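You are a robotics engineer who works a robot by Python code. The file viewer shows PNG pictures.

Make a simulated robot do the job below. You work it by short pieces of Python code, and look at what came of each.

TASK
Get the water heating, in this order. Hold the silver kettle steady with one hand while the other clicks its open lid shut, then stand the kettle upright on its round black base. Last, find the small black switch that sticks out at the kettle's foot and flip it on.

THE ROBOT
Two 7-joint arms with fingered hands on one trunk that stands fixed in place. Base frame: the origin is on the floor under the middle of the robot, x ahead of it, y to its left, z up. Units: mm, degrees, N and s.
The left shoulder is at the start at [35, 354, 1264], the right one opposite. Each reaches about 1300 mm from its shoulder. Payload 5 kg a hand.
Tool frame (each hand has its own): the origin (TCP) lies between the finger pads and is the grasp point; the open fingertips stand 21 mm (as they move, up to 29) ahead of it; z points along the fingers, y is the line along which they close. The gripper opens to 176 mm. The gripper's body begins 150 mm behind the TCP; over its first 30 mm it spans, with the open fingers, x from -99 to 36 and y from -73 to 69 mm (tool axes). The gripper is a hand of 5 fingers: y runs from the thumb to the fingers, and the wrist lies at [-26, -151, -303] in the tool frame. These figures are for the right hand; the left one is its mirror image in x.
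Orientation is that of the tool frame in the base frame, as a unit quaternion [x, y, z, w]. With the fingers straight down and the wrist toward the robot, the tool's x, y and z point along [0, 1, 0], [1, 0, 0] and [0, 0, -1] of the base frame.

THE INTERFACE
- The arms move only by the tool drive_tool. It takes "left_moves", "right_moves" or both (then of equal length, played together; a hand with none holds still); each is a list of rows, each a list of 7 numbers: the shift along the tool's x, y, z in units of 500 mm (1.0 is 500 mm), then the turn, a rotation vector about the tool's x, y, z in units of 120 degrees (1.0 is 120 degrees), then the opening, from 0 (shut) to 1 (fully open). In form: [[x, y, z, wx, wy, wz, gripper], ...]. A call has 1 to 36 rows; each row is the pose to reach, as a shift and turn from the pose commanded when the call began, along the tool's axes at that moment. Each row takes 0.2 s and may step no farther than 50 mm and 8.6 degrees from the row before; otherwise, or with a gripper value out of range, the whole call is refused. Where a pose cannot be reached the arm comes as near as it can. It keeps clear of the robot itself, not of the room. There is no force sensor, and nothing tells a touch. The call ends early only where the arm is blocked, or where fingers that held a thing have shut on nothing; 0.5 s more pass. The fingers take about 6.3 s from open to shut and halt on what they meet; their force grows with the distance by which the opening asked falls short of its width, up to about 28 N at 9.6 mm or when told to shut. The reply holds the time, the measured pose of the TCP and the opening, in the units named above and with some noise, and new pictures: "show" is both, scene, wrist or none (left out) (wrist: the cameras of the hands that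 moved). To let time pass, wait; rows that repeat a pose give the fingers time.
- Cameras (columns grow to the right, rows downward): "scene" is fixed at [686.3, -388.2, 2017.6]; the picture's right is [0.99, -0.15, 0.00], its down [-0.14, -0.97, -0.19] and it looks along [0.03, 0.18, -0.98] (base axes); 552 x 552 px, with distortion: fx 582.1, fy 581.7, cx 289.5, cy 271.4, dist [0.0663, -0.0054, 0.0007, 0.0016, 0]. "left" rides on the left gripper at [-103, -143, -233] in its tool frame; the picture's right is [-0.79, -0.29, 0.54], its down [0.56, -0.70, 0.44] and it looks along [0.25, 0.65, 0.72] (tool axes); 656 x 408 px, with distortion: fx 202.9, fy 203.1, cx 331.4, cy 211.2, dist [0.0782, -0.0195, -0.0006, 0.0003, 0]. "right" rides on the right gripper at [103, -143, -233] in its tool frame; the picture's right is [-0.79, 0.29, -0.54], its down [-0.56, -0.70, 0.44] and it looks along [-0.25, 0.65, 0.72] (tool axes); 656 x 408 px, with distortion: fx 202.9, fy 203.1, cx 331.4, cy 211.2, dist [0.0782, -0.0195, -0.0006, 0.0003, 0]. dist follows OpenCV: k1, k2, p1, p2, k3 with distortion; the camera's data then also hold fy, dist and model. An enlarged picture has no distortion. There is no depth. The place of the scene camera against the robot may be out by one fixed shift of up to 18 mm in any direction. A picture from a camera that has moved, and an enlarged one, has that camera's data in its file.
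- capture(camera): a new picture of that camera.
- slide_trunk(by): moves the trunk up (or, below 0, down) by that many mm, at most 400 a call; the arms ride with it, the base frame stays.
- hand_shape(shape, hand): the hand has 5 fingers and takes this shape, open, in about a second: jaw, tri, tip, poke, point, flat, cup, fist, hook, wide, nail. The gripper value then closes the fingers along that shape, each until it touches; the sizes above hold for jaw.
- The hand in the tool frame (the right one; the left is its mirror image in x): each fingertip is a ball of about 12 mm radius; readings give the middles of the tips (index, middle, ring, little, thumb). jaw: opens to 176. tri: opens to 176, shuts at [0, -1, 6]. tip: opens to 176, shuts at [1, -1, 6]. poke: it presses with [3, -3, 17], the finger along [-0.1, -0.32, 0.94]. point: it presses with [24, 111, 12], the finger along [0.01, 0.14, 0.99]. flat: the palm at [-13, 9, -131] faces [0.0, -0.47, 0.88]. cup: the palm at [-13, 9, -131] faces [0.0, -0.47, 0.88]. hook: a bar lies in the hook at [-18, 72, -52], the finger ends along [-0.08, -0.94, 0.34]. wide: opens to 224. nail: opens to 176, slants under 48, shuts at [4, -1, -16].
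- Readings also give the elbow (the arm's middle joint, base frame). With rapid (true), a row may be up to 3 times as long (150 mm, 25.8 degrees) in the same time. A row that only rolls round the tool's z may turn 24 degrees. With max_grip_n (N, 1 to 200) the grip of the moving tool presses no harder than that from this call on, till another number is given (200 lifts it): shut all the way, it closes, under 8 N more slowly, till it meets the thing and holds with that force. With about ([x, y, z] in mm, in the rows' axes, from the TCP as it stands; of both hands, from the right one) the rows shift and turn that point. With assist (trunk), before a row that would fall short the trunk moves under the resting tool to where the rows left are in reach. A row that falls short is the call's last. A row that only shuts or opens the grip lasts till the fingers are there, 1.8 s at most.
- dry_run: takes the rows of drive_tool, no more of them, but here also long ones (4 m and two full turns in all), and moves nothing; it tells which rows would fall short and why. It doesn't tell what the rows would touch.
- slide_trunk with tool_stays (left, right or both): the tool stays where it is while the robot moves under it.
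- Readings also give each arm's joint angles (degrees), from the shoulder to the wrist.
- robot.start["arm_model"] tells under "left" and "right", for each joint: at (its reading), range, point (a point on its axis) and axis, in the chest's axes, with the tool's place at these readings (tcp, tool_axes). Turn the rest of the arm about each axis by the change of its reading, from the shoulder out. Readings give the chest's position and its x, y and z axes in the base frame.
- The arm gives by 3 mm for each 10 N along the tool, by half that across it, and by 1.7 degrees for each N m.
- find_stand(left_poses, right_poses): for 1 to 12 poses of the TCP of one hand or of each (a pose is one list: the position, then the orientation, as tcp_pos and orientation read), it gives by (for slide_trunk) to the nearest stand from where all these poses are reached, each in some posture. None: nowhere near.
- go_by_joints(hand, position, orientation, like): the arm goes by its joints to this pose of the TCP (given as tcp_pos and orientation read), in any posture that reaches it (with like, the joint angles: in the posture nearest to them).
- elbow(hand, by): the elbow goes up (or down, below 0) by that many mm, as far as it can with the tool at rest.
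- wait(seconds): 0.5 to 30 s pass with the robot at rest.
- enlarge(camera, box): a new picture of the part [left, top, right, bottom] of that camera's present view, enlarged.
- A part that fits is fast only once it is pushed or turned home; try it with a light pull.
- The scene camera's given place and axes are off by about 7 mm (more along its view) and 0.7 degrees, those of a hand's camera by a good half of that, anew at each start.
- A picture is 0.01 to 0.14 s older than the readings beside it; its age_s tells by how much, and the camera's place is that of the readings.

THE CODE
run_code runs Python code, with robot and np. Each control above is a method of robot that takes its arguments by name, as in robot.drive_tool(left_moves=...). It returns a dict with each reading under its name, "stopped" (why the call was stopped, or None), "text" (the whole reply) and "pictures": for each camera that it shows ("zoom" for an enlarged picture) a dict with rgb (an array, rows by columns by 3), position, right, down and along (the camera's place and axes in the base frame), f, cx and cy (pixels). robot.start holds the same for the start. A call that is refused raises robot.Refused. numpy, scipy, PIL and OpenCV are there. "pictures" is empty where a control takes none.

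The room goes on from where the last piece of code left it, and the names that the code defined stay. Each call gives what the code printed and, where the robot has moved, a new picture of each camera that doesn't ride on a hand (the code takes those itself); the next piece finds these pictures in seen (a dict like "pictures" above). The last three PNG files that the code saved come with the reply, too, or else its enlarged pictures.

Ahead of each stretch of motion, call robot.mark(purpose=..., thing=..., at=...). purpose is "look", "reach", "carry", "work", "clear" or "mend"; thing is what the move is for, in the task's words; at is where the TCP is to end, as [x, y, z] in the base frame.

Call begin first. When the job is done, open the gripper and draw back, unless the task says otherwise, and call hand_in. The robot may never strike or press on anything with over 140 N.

Request:
begin()

```text
The code runs in /workdir/runs/start0.
clock: 0.0
left_tcp_pos: [662.8, -10.2, 1308.5]
left_orientation: [0.708, 0.707, 0.0, 0.0]
left_opening: 175.4
left_shape: jaw
left_fingertips: [[-10.3, 99.9, 6.2], [18.6, 99.0, 6.8], [48.0, 100.8, 0.0], [75.0, 97.8, -31.1], [-0.3, -100.0, 4.1]]
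left_joint angles: [106.5, 11.2, -60.6, 101.0, 68.2, -116.5, 78.2]
left_elbow: [514.5, 418.2, 1393.1]
right_tcp_pos: [542.9, -491.7, 1374.1]
right_orientation: [0.708, 0.706, -0.002, 0.0]
right_opening: 175.4
right_shape: jaw
right_fingertips: [[10.8, 100.1, 6.2], [-19.4, 100.6, 7.4], [-48.0, 101.4, -0.4], [-75.8, 97.4, -32.4], [-0.1, -101.0, 3.6]]
right_joint angles: [105.6, 65.9, -42.5, 117.8, 91.9, -115.9, 48.0]
right_elbow: [249.5, -799.9, 1338.5]
trunk travel left (down, up): [-423.0, 378.0]
chest position: [33.5, -0.8, 1265.3]
chest axes: [[0.9973, -0.0004, -0.0734], [0.0004, 1.0, 0.0], [0.0734, -0.0001, 0.9973]]
at 0 s; pictures: scene
```

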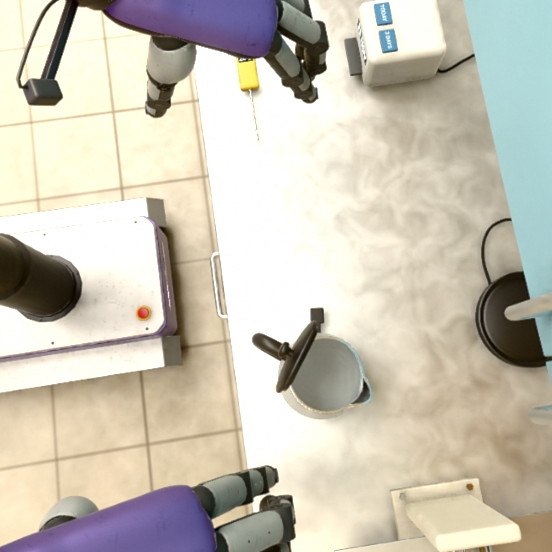

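```python
import json
from PIL import Image
print(robot.start.keys())
print(json.dumps(robot.start['arm_model'],default=str))
p=robot.start['pictures']['scene']
print({k:v for k,v in p.items() if k!='rgb'})
z=robot.enlarge(camera='scene',box=[240,290,390,440])
print(z['text'])
Image.fromarray(z['pictures']['zoom']['rgb']).save('z1.png')
Z1=z['pictures']['zoom']
L0=robot.capture(camera='left');R0=robot.capture(camera='right')
for n,r in (('left',L0),('right',R0)):
    q=r['pictures'][n]; print({k:v for k,v in q.items() if k!='rgb'})
    Image.fromarray(q['rgb']).resize((1312,816),Image.LANCZOS).save(n+'.png')
```

```text
dict_keys(['stopped', 'text', 'clock', 'left_tcp_pos', 'left_orientation', 'left_opening', 'left_shape', 'left_fingertips', 'left_joint angles', 'left_elbow', 'right_tcp_pos', 'right_orientation', 'right_opening', 'right_shape', 'right_fingertips', 'right_joint angles', 'right_elbow', 'trunk travel left (down, up)', 'chest position', 'chest axes', 'pictures', 'arm_model'])
{"left": {"at": [106.49, 11.2, -60.63, 101.0, 68.24, -116.52, 78.21], "range": [[-66.0, 170.0], [-23.0, 147.0], [-147.0, 147.0], [2.0, 144.0], [-164.0, 164.0], [-115.0, 115.0], [-172.0, 172.0]], "point": [[1.8, 268.4, -0.5], [1.8, 354.2, -0.5], [142.0, 383.3, 43.2], [469.9, 419.8, 164.3], [479.7, 291.6, 245.3], [428.6, 17.0, 387.4], [465.4, 17.0, 346.6]], "axis": [[0.0, -1.0, 0.0], [-0.2976, 0.0, 0.9547], [-0.9365, -0.1943, -0.2919], [0.3503, -0.4811, -0.8036], [0.1632, 0.8762, -0.4534], [-0.7268, -0.204, -0.6559], [-0.6698, -0.0007, 0.7425]], "slides": [false, false, false, false, false, false, false], "tcp": [605.4, -9.0, 99.2], "tool_axes": [[-0.0002, 1.0, 0.0007], [0.9961, 0.0001, 0.0881], [0.0881, 0.0007, -0.9961]]}, "right": {"at": [105.63, 65.93, -42.51, 117.8, 91.89, -115.9, 47.98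], "range": [[-66.0, 170.0], [-23.0, 147.0], [-147.0, 147.0], [2.0, 144.0], [-164.0, 164.0], [-115.0, 115.0], [-172.0, 172.0]], "point": [[1.8, -268.3, -0.4], [1.8, -354.1, -0.4], [60.4, -490.8, 16.9], [211.1, -799.8, 89.6], [253.4, -726.0, 215.6], [302.4, -516.2, 443.1], [339.2, -516.3, 402.2]], "axis": [[0.0, -1.0, 0.0], [0.2832, 0.0, -0.9591], [0.3911, -0.9131, 0.1155], [-0.8369, -0.3006, 0.4574], [0.1563, 0.6696, 0.7261], [0.5519, -0.6688, 0.4981], [0.6686, -0.002, -0.7436]], "slides": [false, false, false, false, false, false, false], "tcp": [478.7, -490.6, 154.5], "tool_axes": [[0.0008, 1.0, -0.002], [0.9963, -0.0006, 0.0865], [0.0865, -0.0021, -0.9963]]}}
{'position': array([ 686.3, -388.2, 2017.6]), 'right': array([ 0.9892, -0.1464,  0.    ]), 'down': array([-0.1438, -0.9719, -0.1862]), 'along': array([ 0.0273,  0.1842, -0.9825]), 'f': 582.1, 'cx': 289.5, 'cy': 271.4, 'fy': 581.7, 'dist': array([ 0.0663, -0.0054,  0.0007,  0.0016,  0.    ]), 'model': 'radial', 'age_s': 0.046}
3.69 times; it has an f, cx and cy of its own
{'position': array([ 521.2, -113.5, 1540.1]), 'right': array([-0.2866, -0.7912, -0.5404]), 'down': array([-0.7032,  0.5568, -0.4422]), 'along': array([ 0.6506,  0.2532, -0.7159]), 'f': 202.9, 'cx': 331.4, 'cy': 211.2, 'fy': 203.1, 'dist': array([ 0.0782, -0.0195, -0.0006,  0.0003,  0.    ]), 'model': 'radial', 'age_s': 0.022}
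{'position': array([ 399.4, -388.4, 1609.3]), 'right': array([ 0.2871, -0.79  ,  0.5418]), 'down': array([-0.7036, -0.5577, -0.4404]), 'along': array([ 0.65  , -0.2548, -0.7159]), 'f': 202.9, 'cx': 331.4, 'cy': 211.2, 'fy': 203.1, 'dist': array([ 0.0782, -0.0195, -0.0006,  0.0003,  0.    ]), 'model': 'radial', 'age_s': 0.02}
at 0 s; pictures: z1.png, left.png, right.png
```

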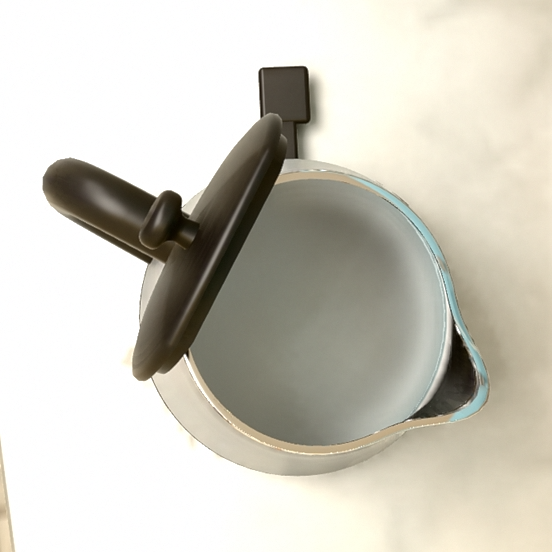

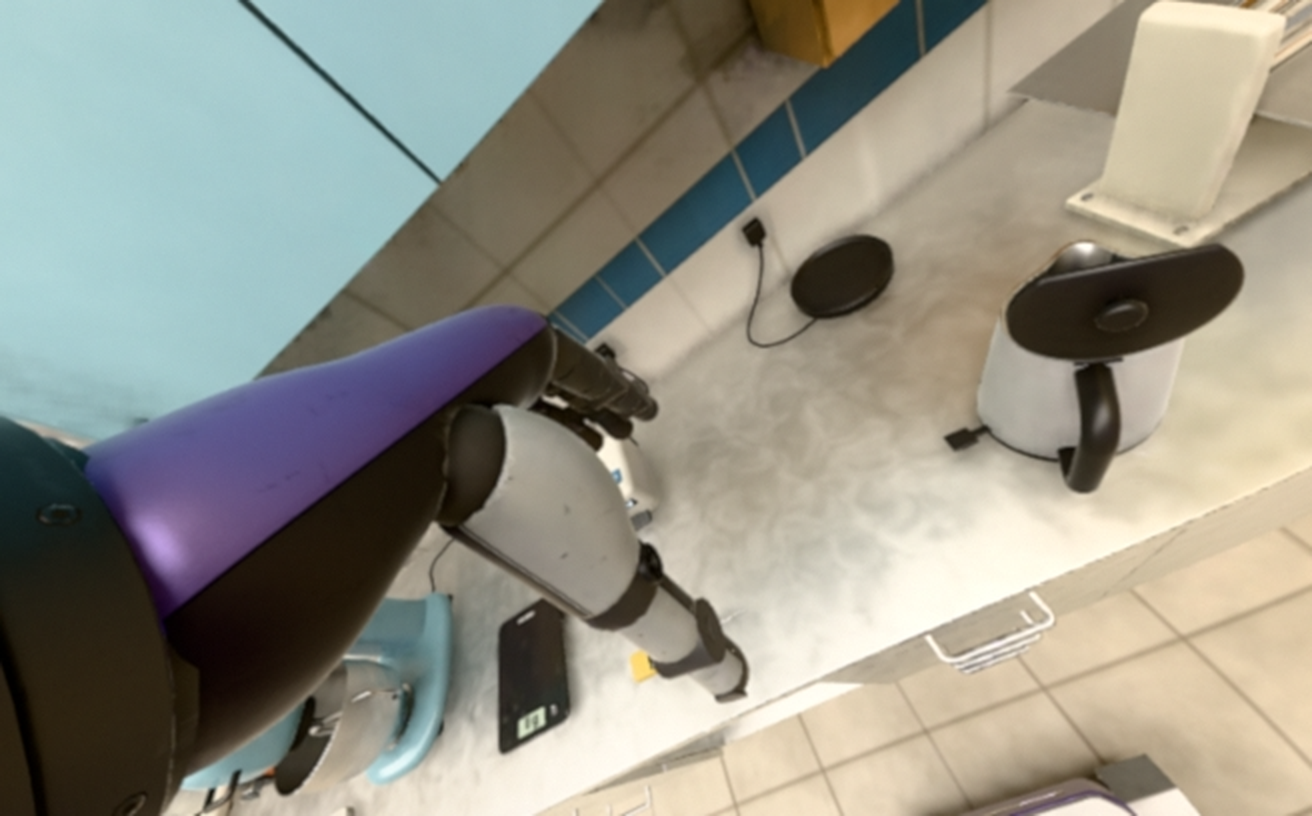

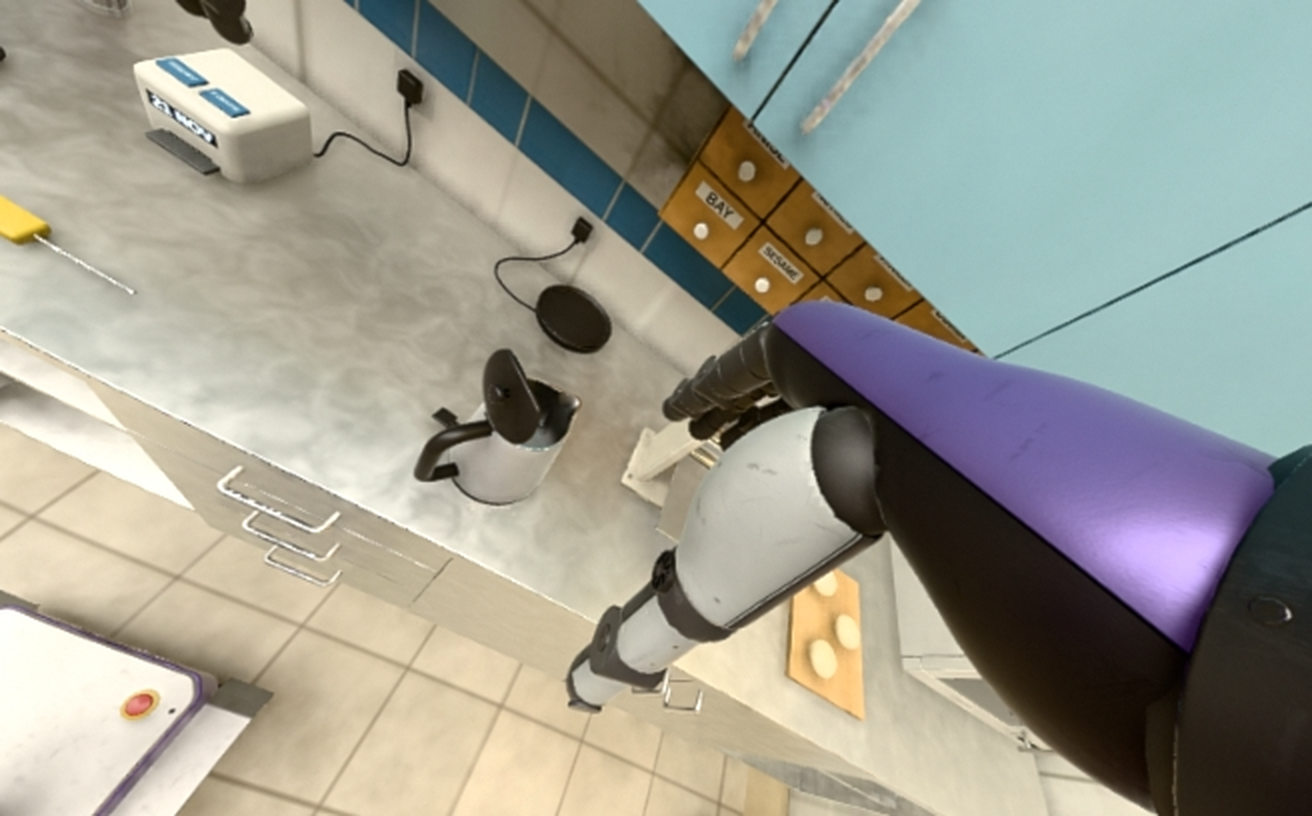

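```python
def zoom(cam,box,name=None):
    z=robot.enlarge(camera=cam,box=box)['pictures']['zoom']
    if name: Image.fromarray(z['rgb']).save(name+'.png')
    return z
ZL=zoom('left',[455,105,635,260],'zl')
ZR=zoom('right',[195,160,305,265],'zr')
ZB=zoom('scene',[440,250,552,380],'zb')
for z in (Z1,ZL,ZR,ZB): print(z['rgb'].shape,{k:v for k,v in z.items() if k!='rgb'})
```

```text
(552, 552, 3) {'position': array([ 686.3, -388.2, 2017.6]), 'right': array([ 0.9892, -0.1464,  0.    ]), 'down': array([-0.1438, -0.9719, -0.1862]), 'along': array([ 0.0273,  0.1842, -0.9825]), 'f': 2146.6, 'cx': 182.4, 'cy': -67.5, 'age_s': 0.046}
(412, 656, 3) {'position': array([ 521.2, -113.5, 1540.1]), 'right': array([-0.2866, -0.7912, -0.5404]), 'down': array([-0.7032,  0.5568, -0.4422]), 'along': array([ 0.6506,  0.2532, -0.7159]), 'f': 559.5, 'cx': -223.6, 'cy': 280.7, 'age_s': 0.022}
(412, 656, 3) {'position': array([ 399.4, -388.4, 1609.3]), 'right': array([ 0.2871, -0.79  ,  0.5418]), 'down': array([-0.7036, -0.5577, -0.4404]), 'along': array([ 0.65  , -0.2548, -0.7159]), 'f': 801.0, 'cx': 641.3, 'cy': 200.5, 'age_s': 0.02}
(552, 552, 3) {'position': array([ 686.3, -388.2, 2017.6]), 'right': array([ 0.9892, -0.1464,  0.    ]), 'down': array([-0.1438, -0.9719, -0.1862]), 'along': array([ 0.0273,  0.1842, -0.9825]), 'f': 2488.7, 'cx': -596.1, 'cy': 91.0, 'age_s': 0.046}
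at 0 s; pictures: zl.png, zr.png, zb.png
```

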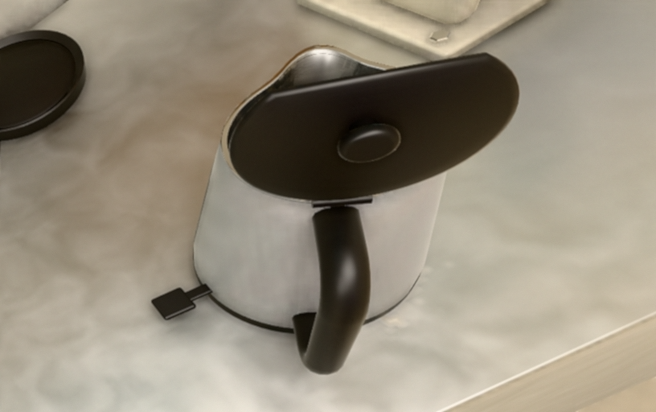

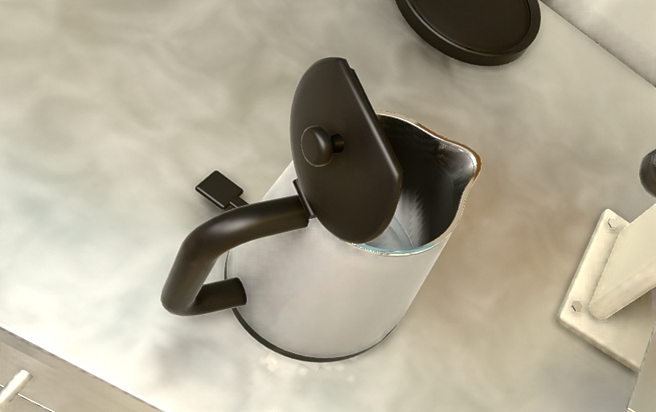

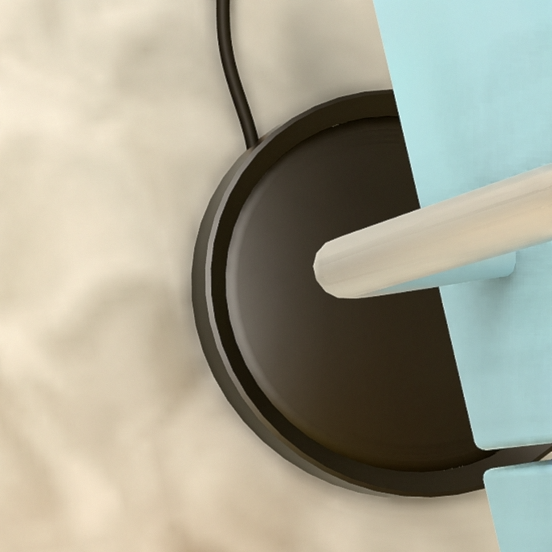

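```python
import cv2
from scipy.spatial.transform import Rotation as Rot
from scipy.optimize import least_squares
np.set_printoptions(precision=1,suppress=True)
def ray(p,u,v):
    fy=p.get('fy',p['f'])
    if 'dist' in p and p['dist'] is not None:
        K=np.array([[p['f'],0,p['cx']],[0,fy,p['cy']],[0,0,1.]])
        x,y=cv2.undistortPoints(np.array([[[u,v]]],float),K,np.array(p['dist'],float))[0,0]
    else:
        x=(u-p['cx'])/p['f'];y=(v-p['cy'])/fy
    d=np.array(p['right'])*x+np.array(p['down'])*y+np.array(p['along'])
    return np.array(p['position'],float),d/np.linalg.norm(d)
def proj(p,X):
    X=np.atleast_2d(np.array(X,float))-p['position']
    z=X@p['along'];x=X@p['right']/z;y=X@p['down']/z
    if 'dist' in p and p['dist'] is not None:
        k1,k2,p1,p2,k3=p['dist'];r2=x*x+y*y;k=1+k1*r2+k2*r2**2+k3*r2**3
        x,y=x*k+2*p1*x*y+p2*(r2+2*x*x),y*k+p1*(r2+2*y*y)+2*p2*x*y
    return np.stack([p['cx']+p['f']*x,p['cy']+p.get('fy',p['f'])*y],1)
def tri(*obs):
    A=np.zeros((3,3));b=np.zeros(3);rs=[ray(*o) for o in obs]
    for o,d in rs:
        M=np.eye(3)-np.outer(d,d);A+=M;b+=M@o
    X=np.linalg.solve(A,b)
    return X,np.array([np.linalg.norm(np.cross(X-o,d)) for o,d in rs])
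def onz(p,u,v,z):
    o,d=ray(p,u,v);return o+d*(z-o[2])/d[2]
print('switch',tri((Z1,284,94),(ZL,173,302),(ZR,219,189)))
print('knob',tri((Z1,160,219),(ZL,369,143),(ZR,316,146)))
print('spout',tri((Z1,486,402),(ZL,318,46),(ZR,479,157)))
print('handle lower root',tri((ZL,304,320),(ZR,242,291)))
print('handle upper root',tri((ZL,336,213),(ZR,303,210)))
print('lid corner L',tri((Z1,277,115),(ZL,270,97),(ZR,345,60)))
print('lid corner R',tri((ZL,486,54),(ZR,401,183)))
S0=robot.start['pictures']['scene'];PL0=L0['pictures']['left'];PR0=R0['pictures']['right']
print('base',tri((PL0,421,137),(PR0,287,158)))
print('screw',tri((S0,403,495),(ZL,438,37),(ZR,577,306)))
print('probe tip',tri((S0,258,139),(PR0,67,146)))
ZL2=zoom('left',[390,105,455,170],'zl')
ZR2=zoom('right',[255,130,320,185],'zr')
ZR3=zoom('right',[200,190,265,255],'zr3')
```

```text
switch (array([ 755.3, -272.2,  916.9]), array([1.3, 1.4, 2.7]))
knob (array([ 683.8, -339.7, 1168.8]), array([1.4, 1.2, 2.5]))
spout (array([ 808.3, -432. , 1089.2]), array([1.4, 1.5, 1.7]))
handle lower root (array([ 684.6, -337.8,  918.7]), array([0.2, 0.2]))
handle upper root (array([ 694.3, -347.9, 1073.4]), array([1.1, 1.1]))
lid corner L (array([ 731.2, -317.2, 1194.3]), array([8.2, 4.2, 4.3]))
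lid corner R (array([ 682.4, -391.7, 1189.6]), array([2.7, 2.7]))
base (array([1112.4, -331.3,  941.3]), array([1.8, 1.8]))
screw (array([ 856.3, -613.5,  911. ]), array([2.1, 0.9, 1.3]))
probe tip (array([692.4, 105.2, 900.1]), array([3.1, 3.1]))
at 0 s; pictures: zl.png, zr.png, zr3.png
```

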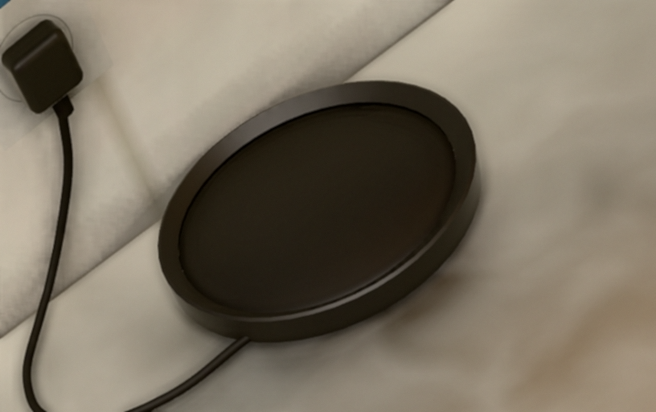

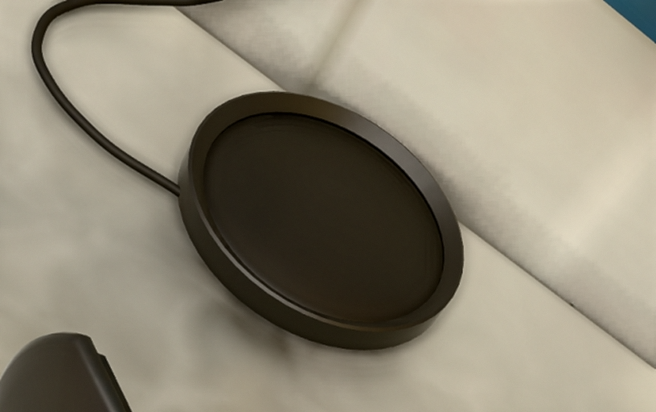

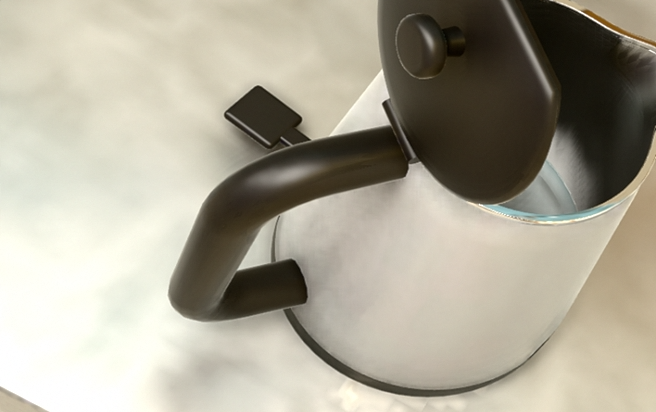

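```python
def fitcirc(obs,x0,fixz=None):
    # obs: list of (pic, pts)
    def res(x):
        z=fixz if fixz is not None else x[3]
        r=[]
        for p,pts in obs:
            for u,v in pts:
                P=onz(p,u,v,z); r.append(np.hypot(P[0]-x[0],P[1]-x[1])-x[2])
        return np.array(r)
    s=least_squares(res,x0); return s.x,np.sqrt(np.mean(s.fun**2))
# base inner circle
bL=[(179,250),(190,205),(230,160),(300,118),(370,103),(430,117),(455,160),(440,215),(400,258),(330,298),(260,313),(200,296)]
bR=[(203,170),(215,135),(270,113),(340,130),(400,172),(435,220),(444,260),(425,305),(370,322),(300,303),(240,255),(210,205)]
bS=[(225,275),(240,205),(280,155),(335,125),(390,116),(240,360),(290,430),(350,462),(420,472),(480,460)]
print('base inner',fitcirc([(ZL2,bL),(ZR2,bR),(ZB,bS)],[1120,-330,80,920]))
for o in [(ZL2,bL),(ZR2,bR),(ZB,bS)]: print(fitcirc([o],[1120,-330,80],915))
# kettle rim
kS=[(300,171),(360,178),(410,210),(440,255),(186,355),(210,400),(250,432),(310,452),(360,447)]
kR=[(360,249),(400,256),(430,247),(385,113)]
kL=[(222,145),(226,120),(240,103),(228,166)]
print('rim',fitcirc([(Z1,kS),(ZR,kR),(ZL,kL)],[740,-380,65,1085]))
fR=[(233,310),(250,335),(280,354),(320,362),(360,354),(385,338),(225,270)]
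fL=[(215,303),(245,322),(280,332),(380,320),(405,300),(419,280),(196,275)]
print('foot',fitcirc([(ZR,fR),(ZL,fL)],[740,-380,75,900]))
fS=[(139,305),(150,375),(190,435),(240,466),(300,476),(350,465),(390,443),(310,159),(345,168),(145,270)]
for z in (895,900,905,910): print(z,fitcirc([(Z1,fS)],[740,-380,75],z),fitcirc([(ZR,fR)],[740,-380,75],z),fitcirc([(ZL,fL)],[740,-380,75],z))
print('edge',[onz(S0,u,v,897) for u,v in [(197,95),(212,210),(245,460)]])
print('edge R',[onz(PR0,u/2,v/2,897) for u,v in [(0,326),(450,552),(580,618)]])
print('edge L',[onz(ZL,u,v,897) for u,v in [(440,411),(655,314)]])
print('wall',onz(ZR2,180,10,897),onz(ZR2,655,370,897),onz(ZL2,0,345,897),onz(ZL2,450,0,897))
print('cab bottom corner',tri((ZB,482,460),(PR0,752/2,121/2)))
print('cab handle end',tri((ZB,325,268),(PR0,808/2,129/2)))
print('drawer corner',tri((PL0,826/2,66/2),(PR0,661/2,215/2)))
ZS2=zoom('scene',[240,295,335,390],'zs')
ZL3=zoom('left',[515,165,590,255],'zl')
ZL4=zoom('left',[460,195,510,240],'zl4')
```

```text
base inner (array([1142.2, -335.3,   78.9,  912.1]), np.float64(1.6036474519729504))
(array([1138.2, -334.1,   77.9]), np.float64(1.37980226245457))
(array([1140.4, -334.6,   78.9]), np.float64(1.3716487972058609))
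(array([1141.7, -336.5,   79.4]), np.float64(0.6151503542092364))
rim (array([ 744.8, -384.2,   59.6, 1084.8]), np.float64(0.9062217122024443))
foot (array([ 740.9, -383.5,   79. ,  898.7]), np.float64(0.5727705329626628))
895 (array([ 745.1, -384.5,   80.3]), np.float64(0.2518751380544157)) (array([ 742.2, -383.2,   79.5]), np.float64(0.32960147210946106)) (array([ 743.3, -385.7,   79.9]), np.float64(0.3065915984432297))
900 (array([ 744.9, -384.5,   80. ]), np.float64(0.2507532997413161)) (array([ 739.8, -383.3,   79. ]), np.float64(0.3272943079480094)) (array([ 741.6, -383.6,   79.3]), np.float64(0.30421528780580637))
905 (array([ 744.6, -384.5,   79.6]), np.float64(0.24963146142822312)) (array([ 737.4, -383.3,   78.4]), np.float64(0.3249871437864797)) (array([ 739.8, -381.5,   78.7]), np.float64(0.3018389771683214))
910 (array([ 744.3, -384.5,   79.3]), np.float64(0.2485096231151348)) (array([ 735. , -383.4,   77.8]), np.float64(0.32267997962504513)) (array([ 738.1, -379.4,   78.1]), np.float64(0.2994626665309002))
edge [array([582.6, 216.8, 897. ]), array([582.6, -31.9, 897. ]), array([ 585. , -514.4,  897. ])]
edge R [array([581.2, 138.9, 897. ]), array([ 578.3, -403.7,  897. ]), array([ 578.5, -636.9,  897. ])]
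edge L [array([ 585.9, -358.2,  897. ]), array([ 585.4, -500. ,  897. ])]
wall [1232.9 -182.   897. ] [1232.  -572.6  897. ] [1221.5 -143.9  897. ] [1230.9 -485.9  897. ]
cab bottom corner (array([ 914.3, -399.4, 1487.6]), array([1., 1.]))
cab handle end (array([ 866.7, -399.6, 1530.1]), array([41.5, 41.5]))
drawer corner (array([1084.6, -369.2, 1265.9]), array([2.5, 2.5]))
at 0 s; pictures: zs.png, zl.png, zl4.png
```

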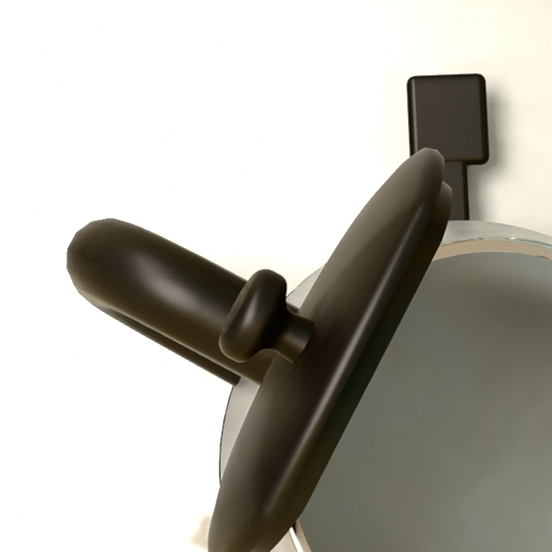

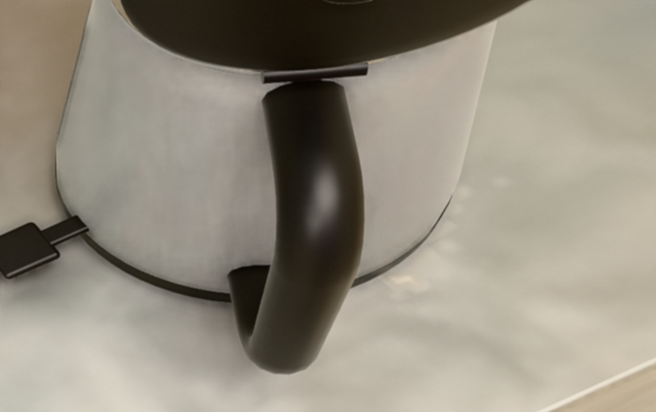

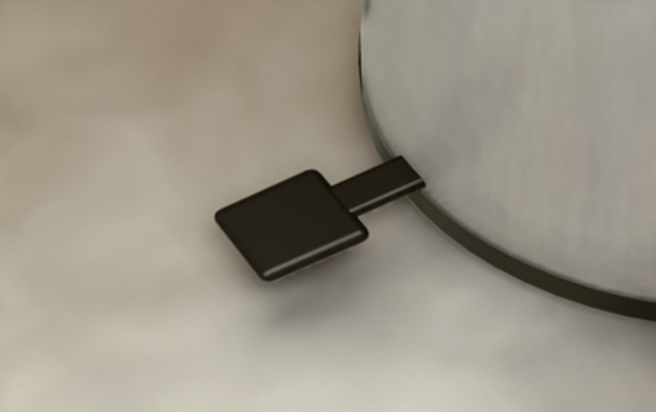

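```python
KC=np.array([743.,-384.,895.])
az=np.radians(143.6);H=np.array([np.cos(az),np.sin(az),0]);N=np.array([-H[1],H[0],0]);UP=np.array([0,0,1.])
def onplane(p,u,v,P0,n):
    o,d=ray(p,u,v);return o+d*((P0-o)@n)/(d@n)
def kf(P): d=P-KC; return np.array([d@H,d@N,d[2]])
for uv in [(400,152),(330,160),(270,182),(236,212),(215,250),(198,293),(215,298),(250,292),(298,282)]:
    print(uv,kf(onplane(ZR3,*uv,KC,N)))
print('hinge ends',[ (kf(t[0]),t[1]) for t in (tri((ZL3,262,77),(ZR3,386,101)),tri((ZL3,368,69),(ZR3,414,161)))])
print('handle tip scene',[kf(onz(ZS2,72,238,z)) for z in (950,1000,1050)], 'width',np.linalg.norm(onz(ZS2,190,252,1060)-onz(ZS2,150,322,1060)))
print('knob',kf(tri((Z1,160,219),(ZL,369,143),(ZR,316,146))[0]))
print('knob root',kf(tri((ZS2,303,340),(ZR3,459,41))[0]))
print('lid top edge',kf(onplane(ZR,374,118,KC,N)),[kf(onz(ZS2,u,v,1195)) for u,v in [(430,150),(440,190),(350,360),(280,520),(230,545)]])
for a,b,c in [((408,76),(265,277),(224,113)),((485,75),(215,214),(258,85)),((488,162),(315,170),(302,119))]:
    t=tri((ZS2,*a),(ZL4,*b),(ZR3,*c));print('sw',t,np.hypot(*(t[0]-KC)[:2]))
t=tri((ZL4,330,187),(ZR3,296,126),(ZS2,467,163));print(t)
print('sw root',[ (onz(ZL4,413,169,z),np.hypot(*(onz(ZL4,413,169,z)-KC)[:2])) for z in (905,910,915,920)])
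print('stand top',tri((S0,521,530),(PL0,1283/2,15/2)),tri((S0,521,530),(PL0,1150/2,4/2)),tri((S0,392,489),(PL0,1187/2,245/2),(ZR,557,317)),tri((S0,479,479),(PL0,1067/2,202/2),(ZR,607,209)))
a=zoom('right',[290,0,520,200],'za');b=zoom('left',[340,0,656,160],'zb');c=zoom('scene',[370,420,552,552],'zc')
```

```text
(400, 152) [ 60.1  -0.  174.2]
(330, 160) [ 92.2  -0.  184.8]
(270, 182) [114.6   0.  176.8]
(236, 212) [124.2   0.  152.6]
(215, 250) [127.3   0.  113. ]
(198, 293) [127.9   0.   60.3]
(215, 298) [118.6   0.   45.2]
(250, 292) [101.8  -0.   38.2]
(298, 282) [77.8  0.  31. ]
hinge ends [(array([ 65.2, -14.9, 199.6]), array([1.5, 1.5])), (array([ 64.5,  14.1, 198.4]), array([1.3, 1.3]))]
handle tip scene [array([141.7,  -4. ,  55. ]), array([137.1,  -2.1, 105. ]), array([132.4,  -0.1, 155. ])] width 22.530828260778524
knob [ 73.9  -0.6 273.8]
knob root [ 59.2  -1.1 269.9]
lid top edge [ 47.1   0.  299. ] [array([ 52.3, -54.2, 300. ]), array([ 45.6, -46.7, 300. ]), array([ 45.9,  -0.3, 300. ]), array([ 43.,  41., 300.]), array([ 50.8,  51.8, 300. ])]
sw (array([ 744.8, -256.8,  916.7]), array([1.1, 1.1, 2.2])) 127.221464086783
sw (array([ 769.6, -259.7,  914.7]), array([1.5, 1. , 2.3])) 127.14687550670729
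sw (array([ 766.3, -288. ,  914.3]), array([1.4, 0.9, 2.2])) 98.80935655390736
(array([ 759.7, -287.6,  915.2]), array([0.5, 1.4, 1.1]))
sw root [(array([ 756.1, -310. ,  905. ]), np.float64(75.11130558866503)), (array([ 754.2, -308.5,  910. ]), np.float64(76.34116939775613)), (array([ 752.4, -306.9,  915. ]), np.float64(77.62646434888299)), (array([ 750.5, -305.4,  920. ]), np.float64(78.9644837512938))]
stand top (array([ 932.3, -659.1, 1114.5]), array([53.3, 53.3])) (array([ 973.5, -632.9, 1137.4]), array([1.7, 1.7])) (array([ 837.3, -601.8,  906.8]), array([3.8, 3.3, 3.1])) (array([ 996.8, -604.9,  903.4]), array([1.4, 2.3, 1.3]))
at 0 s; pictures: za.png, zb.png, zc.png
```

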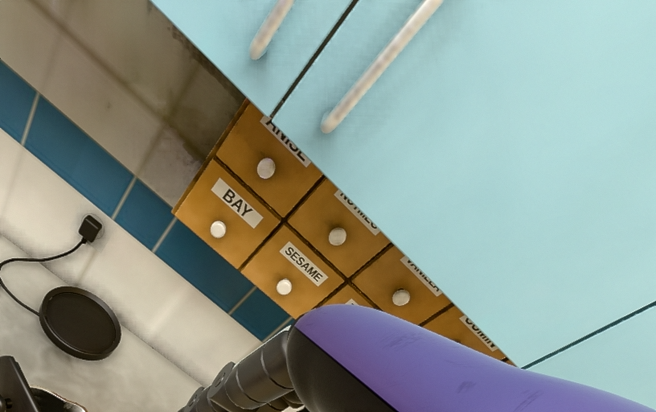

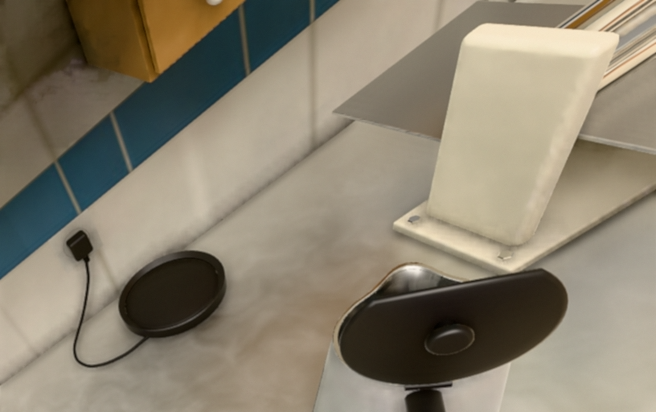

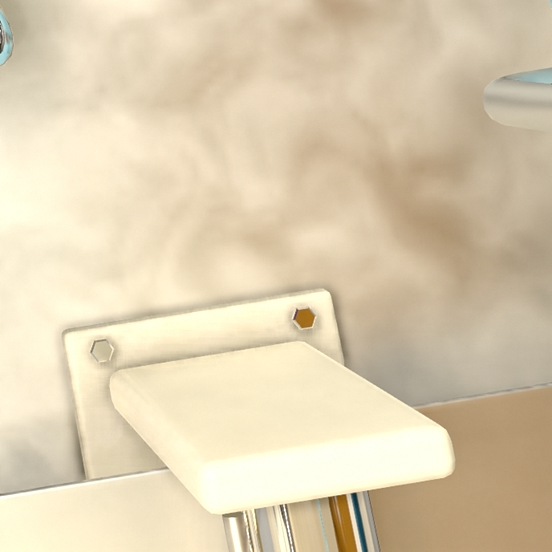

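```python
def pose(r,h): return np.array(r[h+'_tcp_pos'],float),Rot.from_quat(r[h+'_orientation']).as_matrix()
pR,RR=pose(robot.start,'right');pL,RL=pose(robot.start,'left')
# water level
for uv in [(548,162),(565,185),(576,208)]:
    o,d=ray(ZR3,*uv)
    ts=np.linspace(600,900,3001);P=o+ts[:,None]*d;r=np.hypot(*(P-KC)[:,:2].T);h=P[:,2]-895
    ins=r<77-17*h/190
    i=np.where(ins)[0][-1];print('water h',h[i])
for nm,uv in dict(tip=(590,688),ip=(622,650),mcp=(688,598),mid=(765,510),cmc=(850,470),inner1=(690,500),inner2=(740,430),inner3=(815,408),inner4=(860,408),palm1=(775,380),palm2=(800,405)).items():
    print(nm,RR.T@(onplane(PR0,uv[0]/2,uv[1]/2,pR,RR[:,0])-pR))
for nm,uv in dict(tip=(678,402),dip=(700,390),pip=(730,372),mcp=(775,345)).items():
    print('index',nm,RR.T@(onplane(PR0,uv[0]/2,uv[1]/2,pR+15*RR[:,0],RR[:,0])-pR))
print(proj(PR0,pR+np.array(robot.start['right_fingertips'])@RR.T)*2)
print(proj(PL0,pL+np.array(robot.start['left_fingertips'])@RL.T)*2)
print(proj(S0,pL+np.array(robot.start['left_fingertips'])@RL.T),proj(S0,pR+np.array(robot.start['right_fingertips'])@RR.T))
def mark_img(p,pts,name,rad=12,scale=1,col=(255,0,0)):
    im=cv2.resize(np.ascontiguousarray(p['rgb']),None,fx=scale,fy=scale,interpolation=cv2.INTER_CUBIC)
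    for X in pts:
        u,v=proj(p,X)[0];dist=(X-p['position'])@p['along']
        if dist>0: cv2.circle(im,(int(u*scale),int(v*scale)),max(1,int(rad*p['f']/dist*scale)),col,1)
    Image.fromarray(im).save(name+'.png')
tl=pL+np.array(robot.start['left_fingertips'])@RL.T;tr=pR+np.array(robot.start['right_fingertips'])@RR.T
HA=zoom('scene',[130,0,340,130]);HB=zoom('right',[270,140,500,370]);HC=zoom('scene',[180,450,310,552])
mark_img(HA,tl,'a',scale=2);mark_img(HB,tr,'b',scale=2);mark_img(HC,tr,'c',scale=1.5)
```

```text
water h 39.76628924847978
water h 39.77543293929057
water h 40.301985242252044
tip [  -0.  -110.1    3.3]
ip [  0.  -93.3 -19.4]
mcp [  0.  -73.8 -69.4]
mid [  -0.   -41.  -113.6]
cmc [  -0.   -37.9 -156.1]
inner1 [ -0.  -10.2 -44.8]
inner2 [ -0.   28.1 -80.9]
inner3 [  -0.     8.3 -137.9]
inner4 [   0.    -7.8 -161. ]
palm1 [  -0.    56.  -105.4]
palm2 [   0.    17.3 -128.1]
index tip [15.  96.9 -2.9]
index dip [ 15.   85.4 -38. ]
index pip [ 15.   75.3 -75.7]
index mcp [  15.    63.6 -118.8]
[[676.9 407.3]
 [702.6 426.7]
 [732.5 440. ]
 [781.4 445.8]
 [597.  668.3]]
[[646.4 407.4]
 [621.4 426.9]
 [590.9 440.5]
 [542.7 445.5]
 [726.4 671. ]]
[[306.1  93.5]
 [302.2  73.6]
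 [300.4  50.2]
 [295.4  17.3]
 [153.9 105.9]] [[262.  477.3]
 [266.4 507.5]
 [270.6 538.9]
 [269.5 580. ]
 [ 69.2 520.6]]
at 0 s; pictures: a.png, b.png, c.png
```

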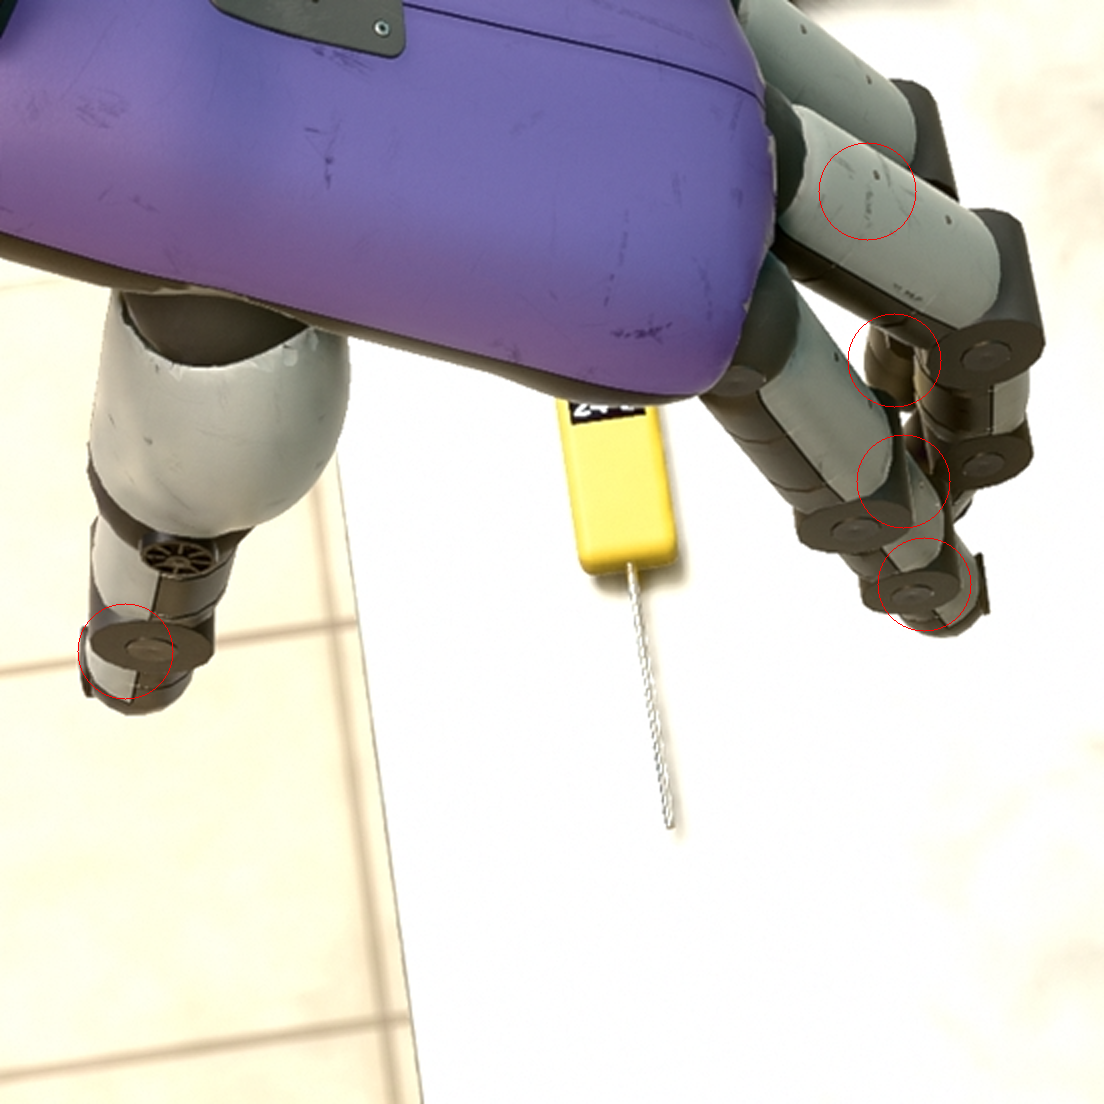

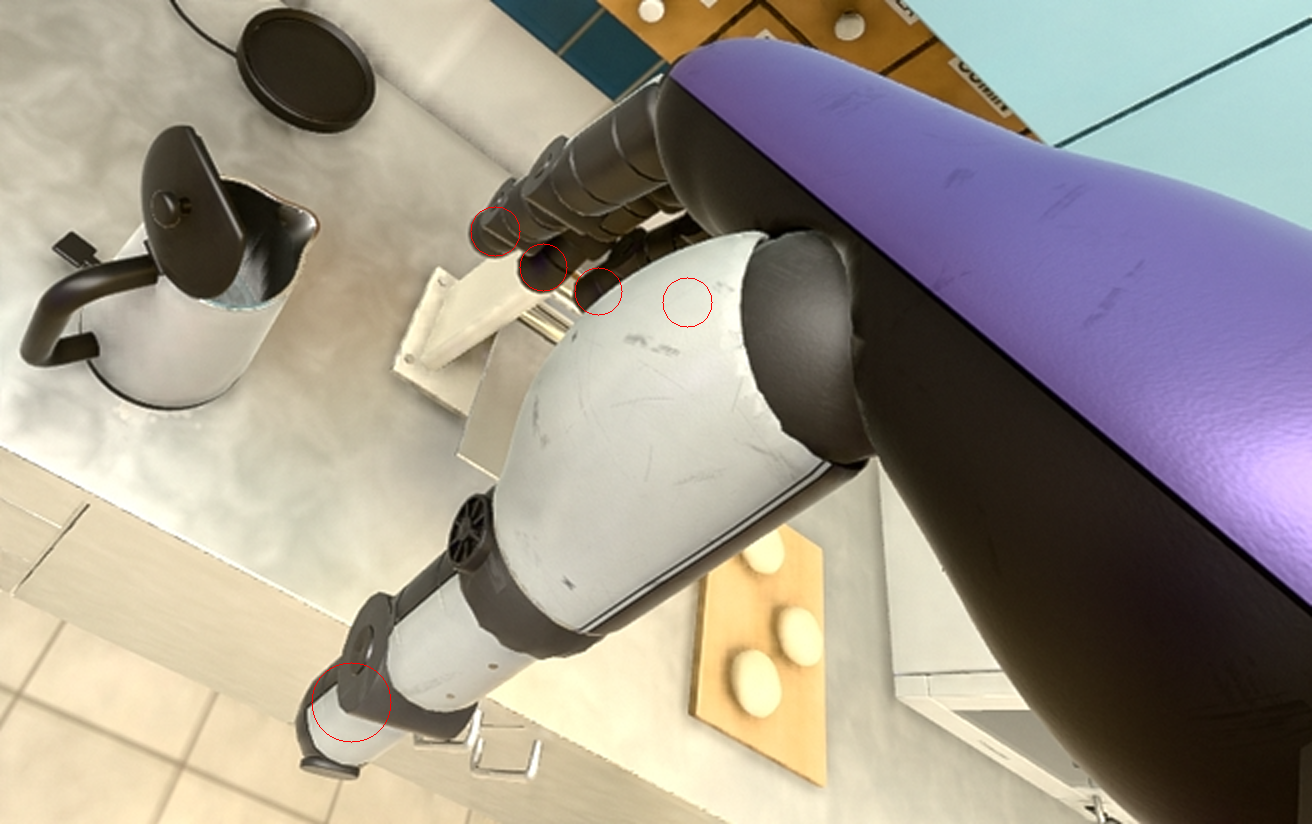

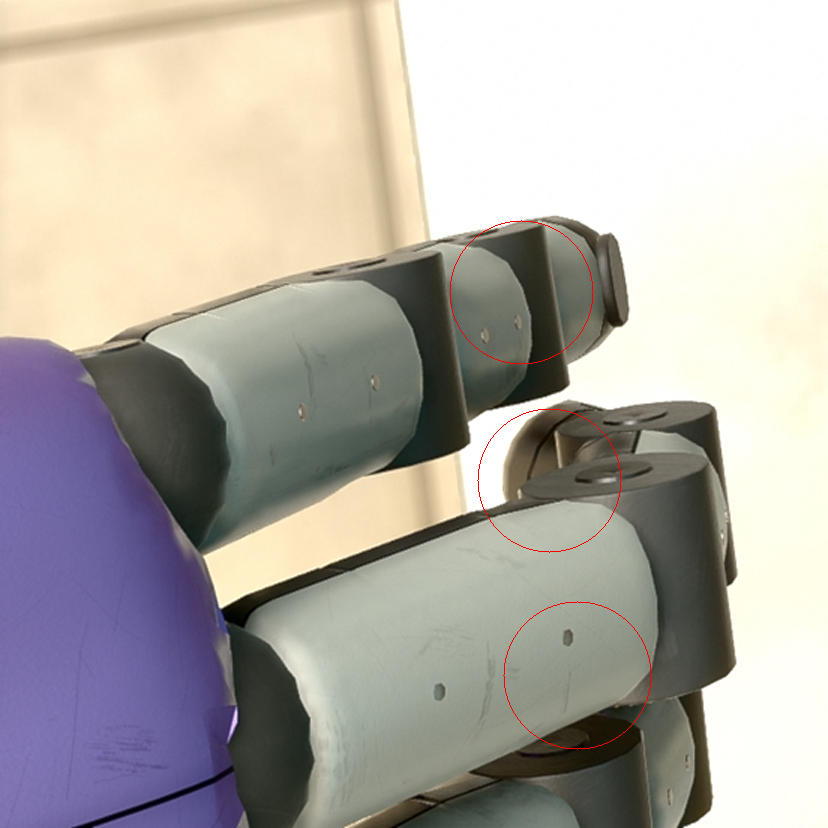

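```python
from scipy.spatial.transform import Slerp, RotationSpline
from scipy.interpolate import CubicSpline, PchipInterpolator
def side(hand,th,ph,roll=0):
    th,ph=np.radians([th,ph])
    z=np.array([np.cos(th)*np.cos(ph),np.sin(th)*np.cos(ph),-np.sin(ph)])
    y=np.array([np.sin(th),-np.cos(th),0])*(1 if hand=='right' else -1)
    R=np.stack([np.cross(y,z),y,z],1)
    return R@Rot.from_euler('z',roll,degrees=True).as_matrix()
DOWN=np.array([[0,1,0],[1,0,0],[0,0,-1.]]).T
def down(yaw,al=0,be=0):
    return Rot.from_euler('z',yaw,degrees=True).as_matrix()@Rot.from_euler('y',-al,degrees=True).as_matrix()@Rot.from_euler('x',be,degrees=True).as_matrix()@DOWN
CMD={'left':[pL.copy(),RL.copy(),1.0],'right':[pR.copy(),RR.copy(),1.0]}
def rows_of(h,poses):
    p0,R0,_=CMD[h]
    return [[*map(float,R0.T@(p-p0)/500),*map(float,Rot.from_matrix(R0.T@R).as_rotvec(degrees=True)/120),float(np.clip(g,0,1))] for p,R,g in poses]
def path(h,wps,n=None,v=32,w=6.5,ease=True,start=None):
    W=[tuple(start or CMD[h])]+list(wps)
    c=[0]
    for a,b in zip(W,W[1:]):
        c.append(c[-1]+max(np.linalg.norm(b[0]-a[0])/v,np.degrees(Rot.from_matrix(a[1].T@b[1]).magnitude())/w,0.3))
    c=np.array(c)
    if n is None: n=int(np.ceil(c[-1]*(1.15 if ease else 1)))+(1 if ease else 0)
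    s=np.ones(n)
    if ease and n>=5: s[0]=.45;s[1]=.85;s[-1]=.35;s[-2]=.7
    t=np.minimum(np.cumsum(s)/s.sum()*c[-1],c[-1])
    P=PchipInterpolator(c,np.array([x[0] for x in W]))(t)
    R0=W[0][1];rv=PchipInterpolator(c,np.array([Rot.from_matrix(R0.T@x[1]).as_rotvec() for x in W]))(t)
    G=np.interp(t,c,[x[2] for x in W])
    return [(P[i],R0@Rot.from_rotvec(rv[i]).as_matrix(),G[i]) for i in range(n)]
def brief(r,hs=('left','right')):
    print('t',r['clock'],'stopped',r['stopped'])
    for h in hs:
        p,R=pose(r,h)
        print(h,p,'err',p-CMD[h][0],'rot err',Rot.from_matrix(R@CMD[h][1].T).as_rotvec(degrees=True),'open',r[h+'_opening'],'q',r[h+'_joint angles'],'elbow',r[h+'_elbow'])
        print('   tips',r[h+'_fingertips'])
def go(left=None,right=None,dry=False,**kw):
    global LAST
    a={}
    if left: a['left_moves']=rows_of('left',left)
    if right: a['right_moves']=rows_of('right',right)
    if dry:
        r=robot.dry_run(**a);print(r['text']);return r
    r=robot.drive_tool(**a,**kw)
    if left: CMD['left']=list(left[-1])
    if right: CMD['right']=list(right[-1])
    LAST=r;brief(r)
    if r['stopped'] or 'short' in r['text']: print(r['text'])
    return r
def P7(p,R): return [*map(float,p),*map(float,Rot.from_matrix(R).as_quat())]
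def K(r,n,h): return KC+r*H+n*N+h*UP
BC=np.array([1141.,-335.,908.])
RLg=side('left',-55,12);pLg=K(125,0,135)
print(robot.find_stand(left_poses=[P7(pLg,RLg)])['text'])
for th in (-36,-15,0): print(th,robot.find_stand(right_poses=[P7(K(0,0,160),side('right',th,48)),P7(BC+[0,0,160],side('right',35,48))])['text'])
lp=path('left',[(pLg-RLg[:,2]*75,RLg,0.42),(pLg-RLg[:,2]*45,RLg,0.42)]);print(len(lp))
r=go(left=lp,dry=True);print(r.keys())
r=go(right=[(K(100,30,300),down(-20,20),1),(K(-15,30,220),down(-20,20),1),(K(20,0,330),down(-30,10),1),(K(60,0,270),side('right',-15,48),1),(K(0,0,160),side('right',-15,48),1),(BC+[0,0,190],side('right',35,48),1)],dry=True)
```

```text
by: 0.0
-36 by: -100.0
-15 by: 0.0
0 by: 0.0
18
every row is in reach
left fingertips at the last pose, as now bent (base frame): [[703.0, -221.0, 1050.0], [700.0, -217.0, 1020.0], [694.0, -206.0, 994.0], [670.0, -177.0, 974.0], [536.0, -333.0, 1039.0]]
dict_keys(['stopped', 'text', 'every row is in reach', 'left fingertips at the last pose, as now bent (base frame)', 'pictures'])
right hand would fall short: row 4, 5, 6 (row 4: joint 6, 7 at its end (1 is at the shoulder); short by 19.0 mm and 20.0 degrees; another posture of the arm reaches the last pose; with assist the robot looks for a place from which the rows are in reach)
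right fingertips at the last pose, as now bent (base frame): [[1206.0, -408.0, 1104.0], [1188.0, -420.0, 1083.0], [1168.0, -436.0, 1069.0], [1132.0, -457.0, 1075.0], [1083.0, -249.0, 1098.0]]
at 0 s; pictures: scene
```

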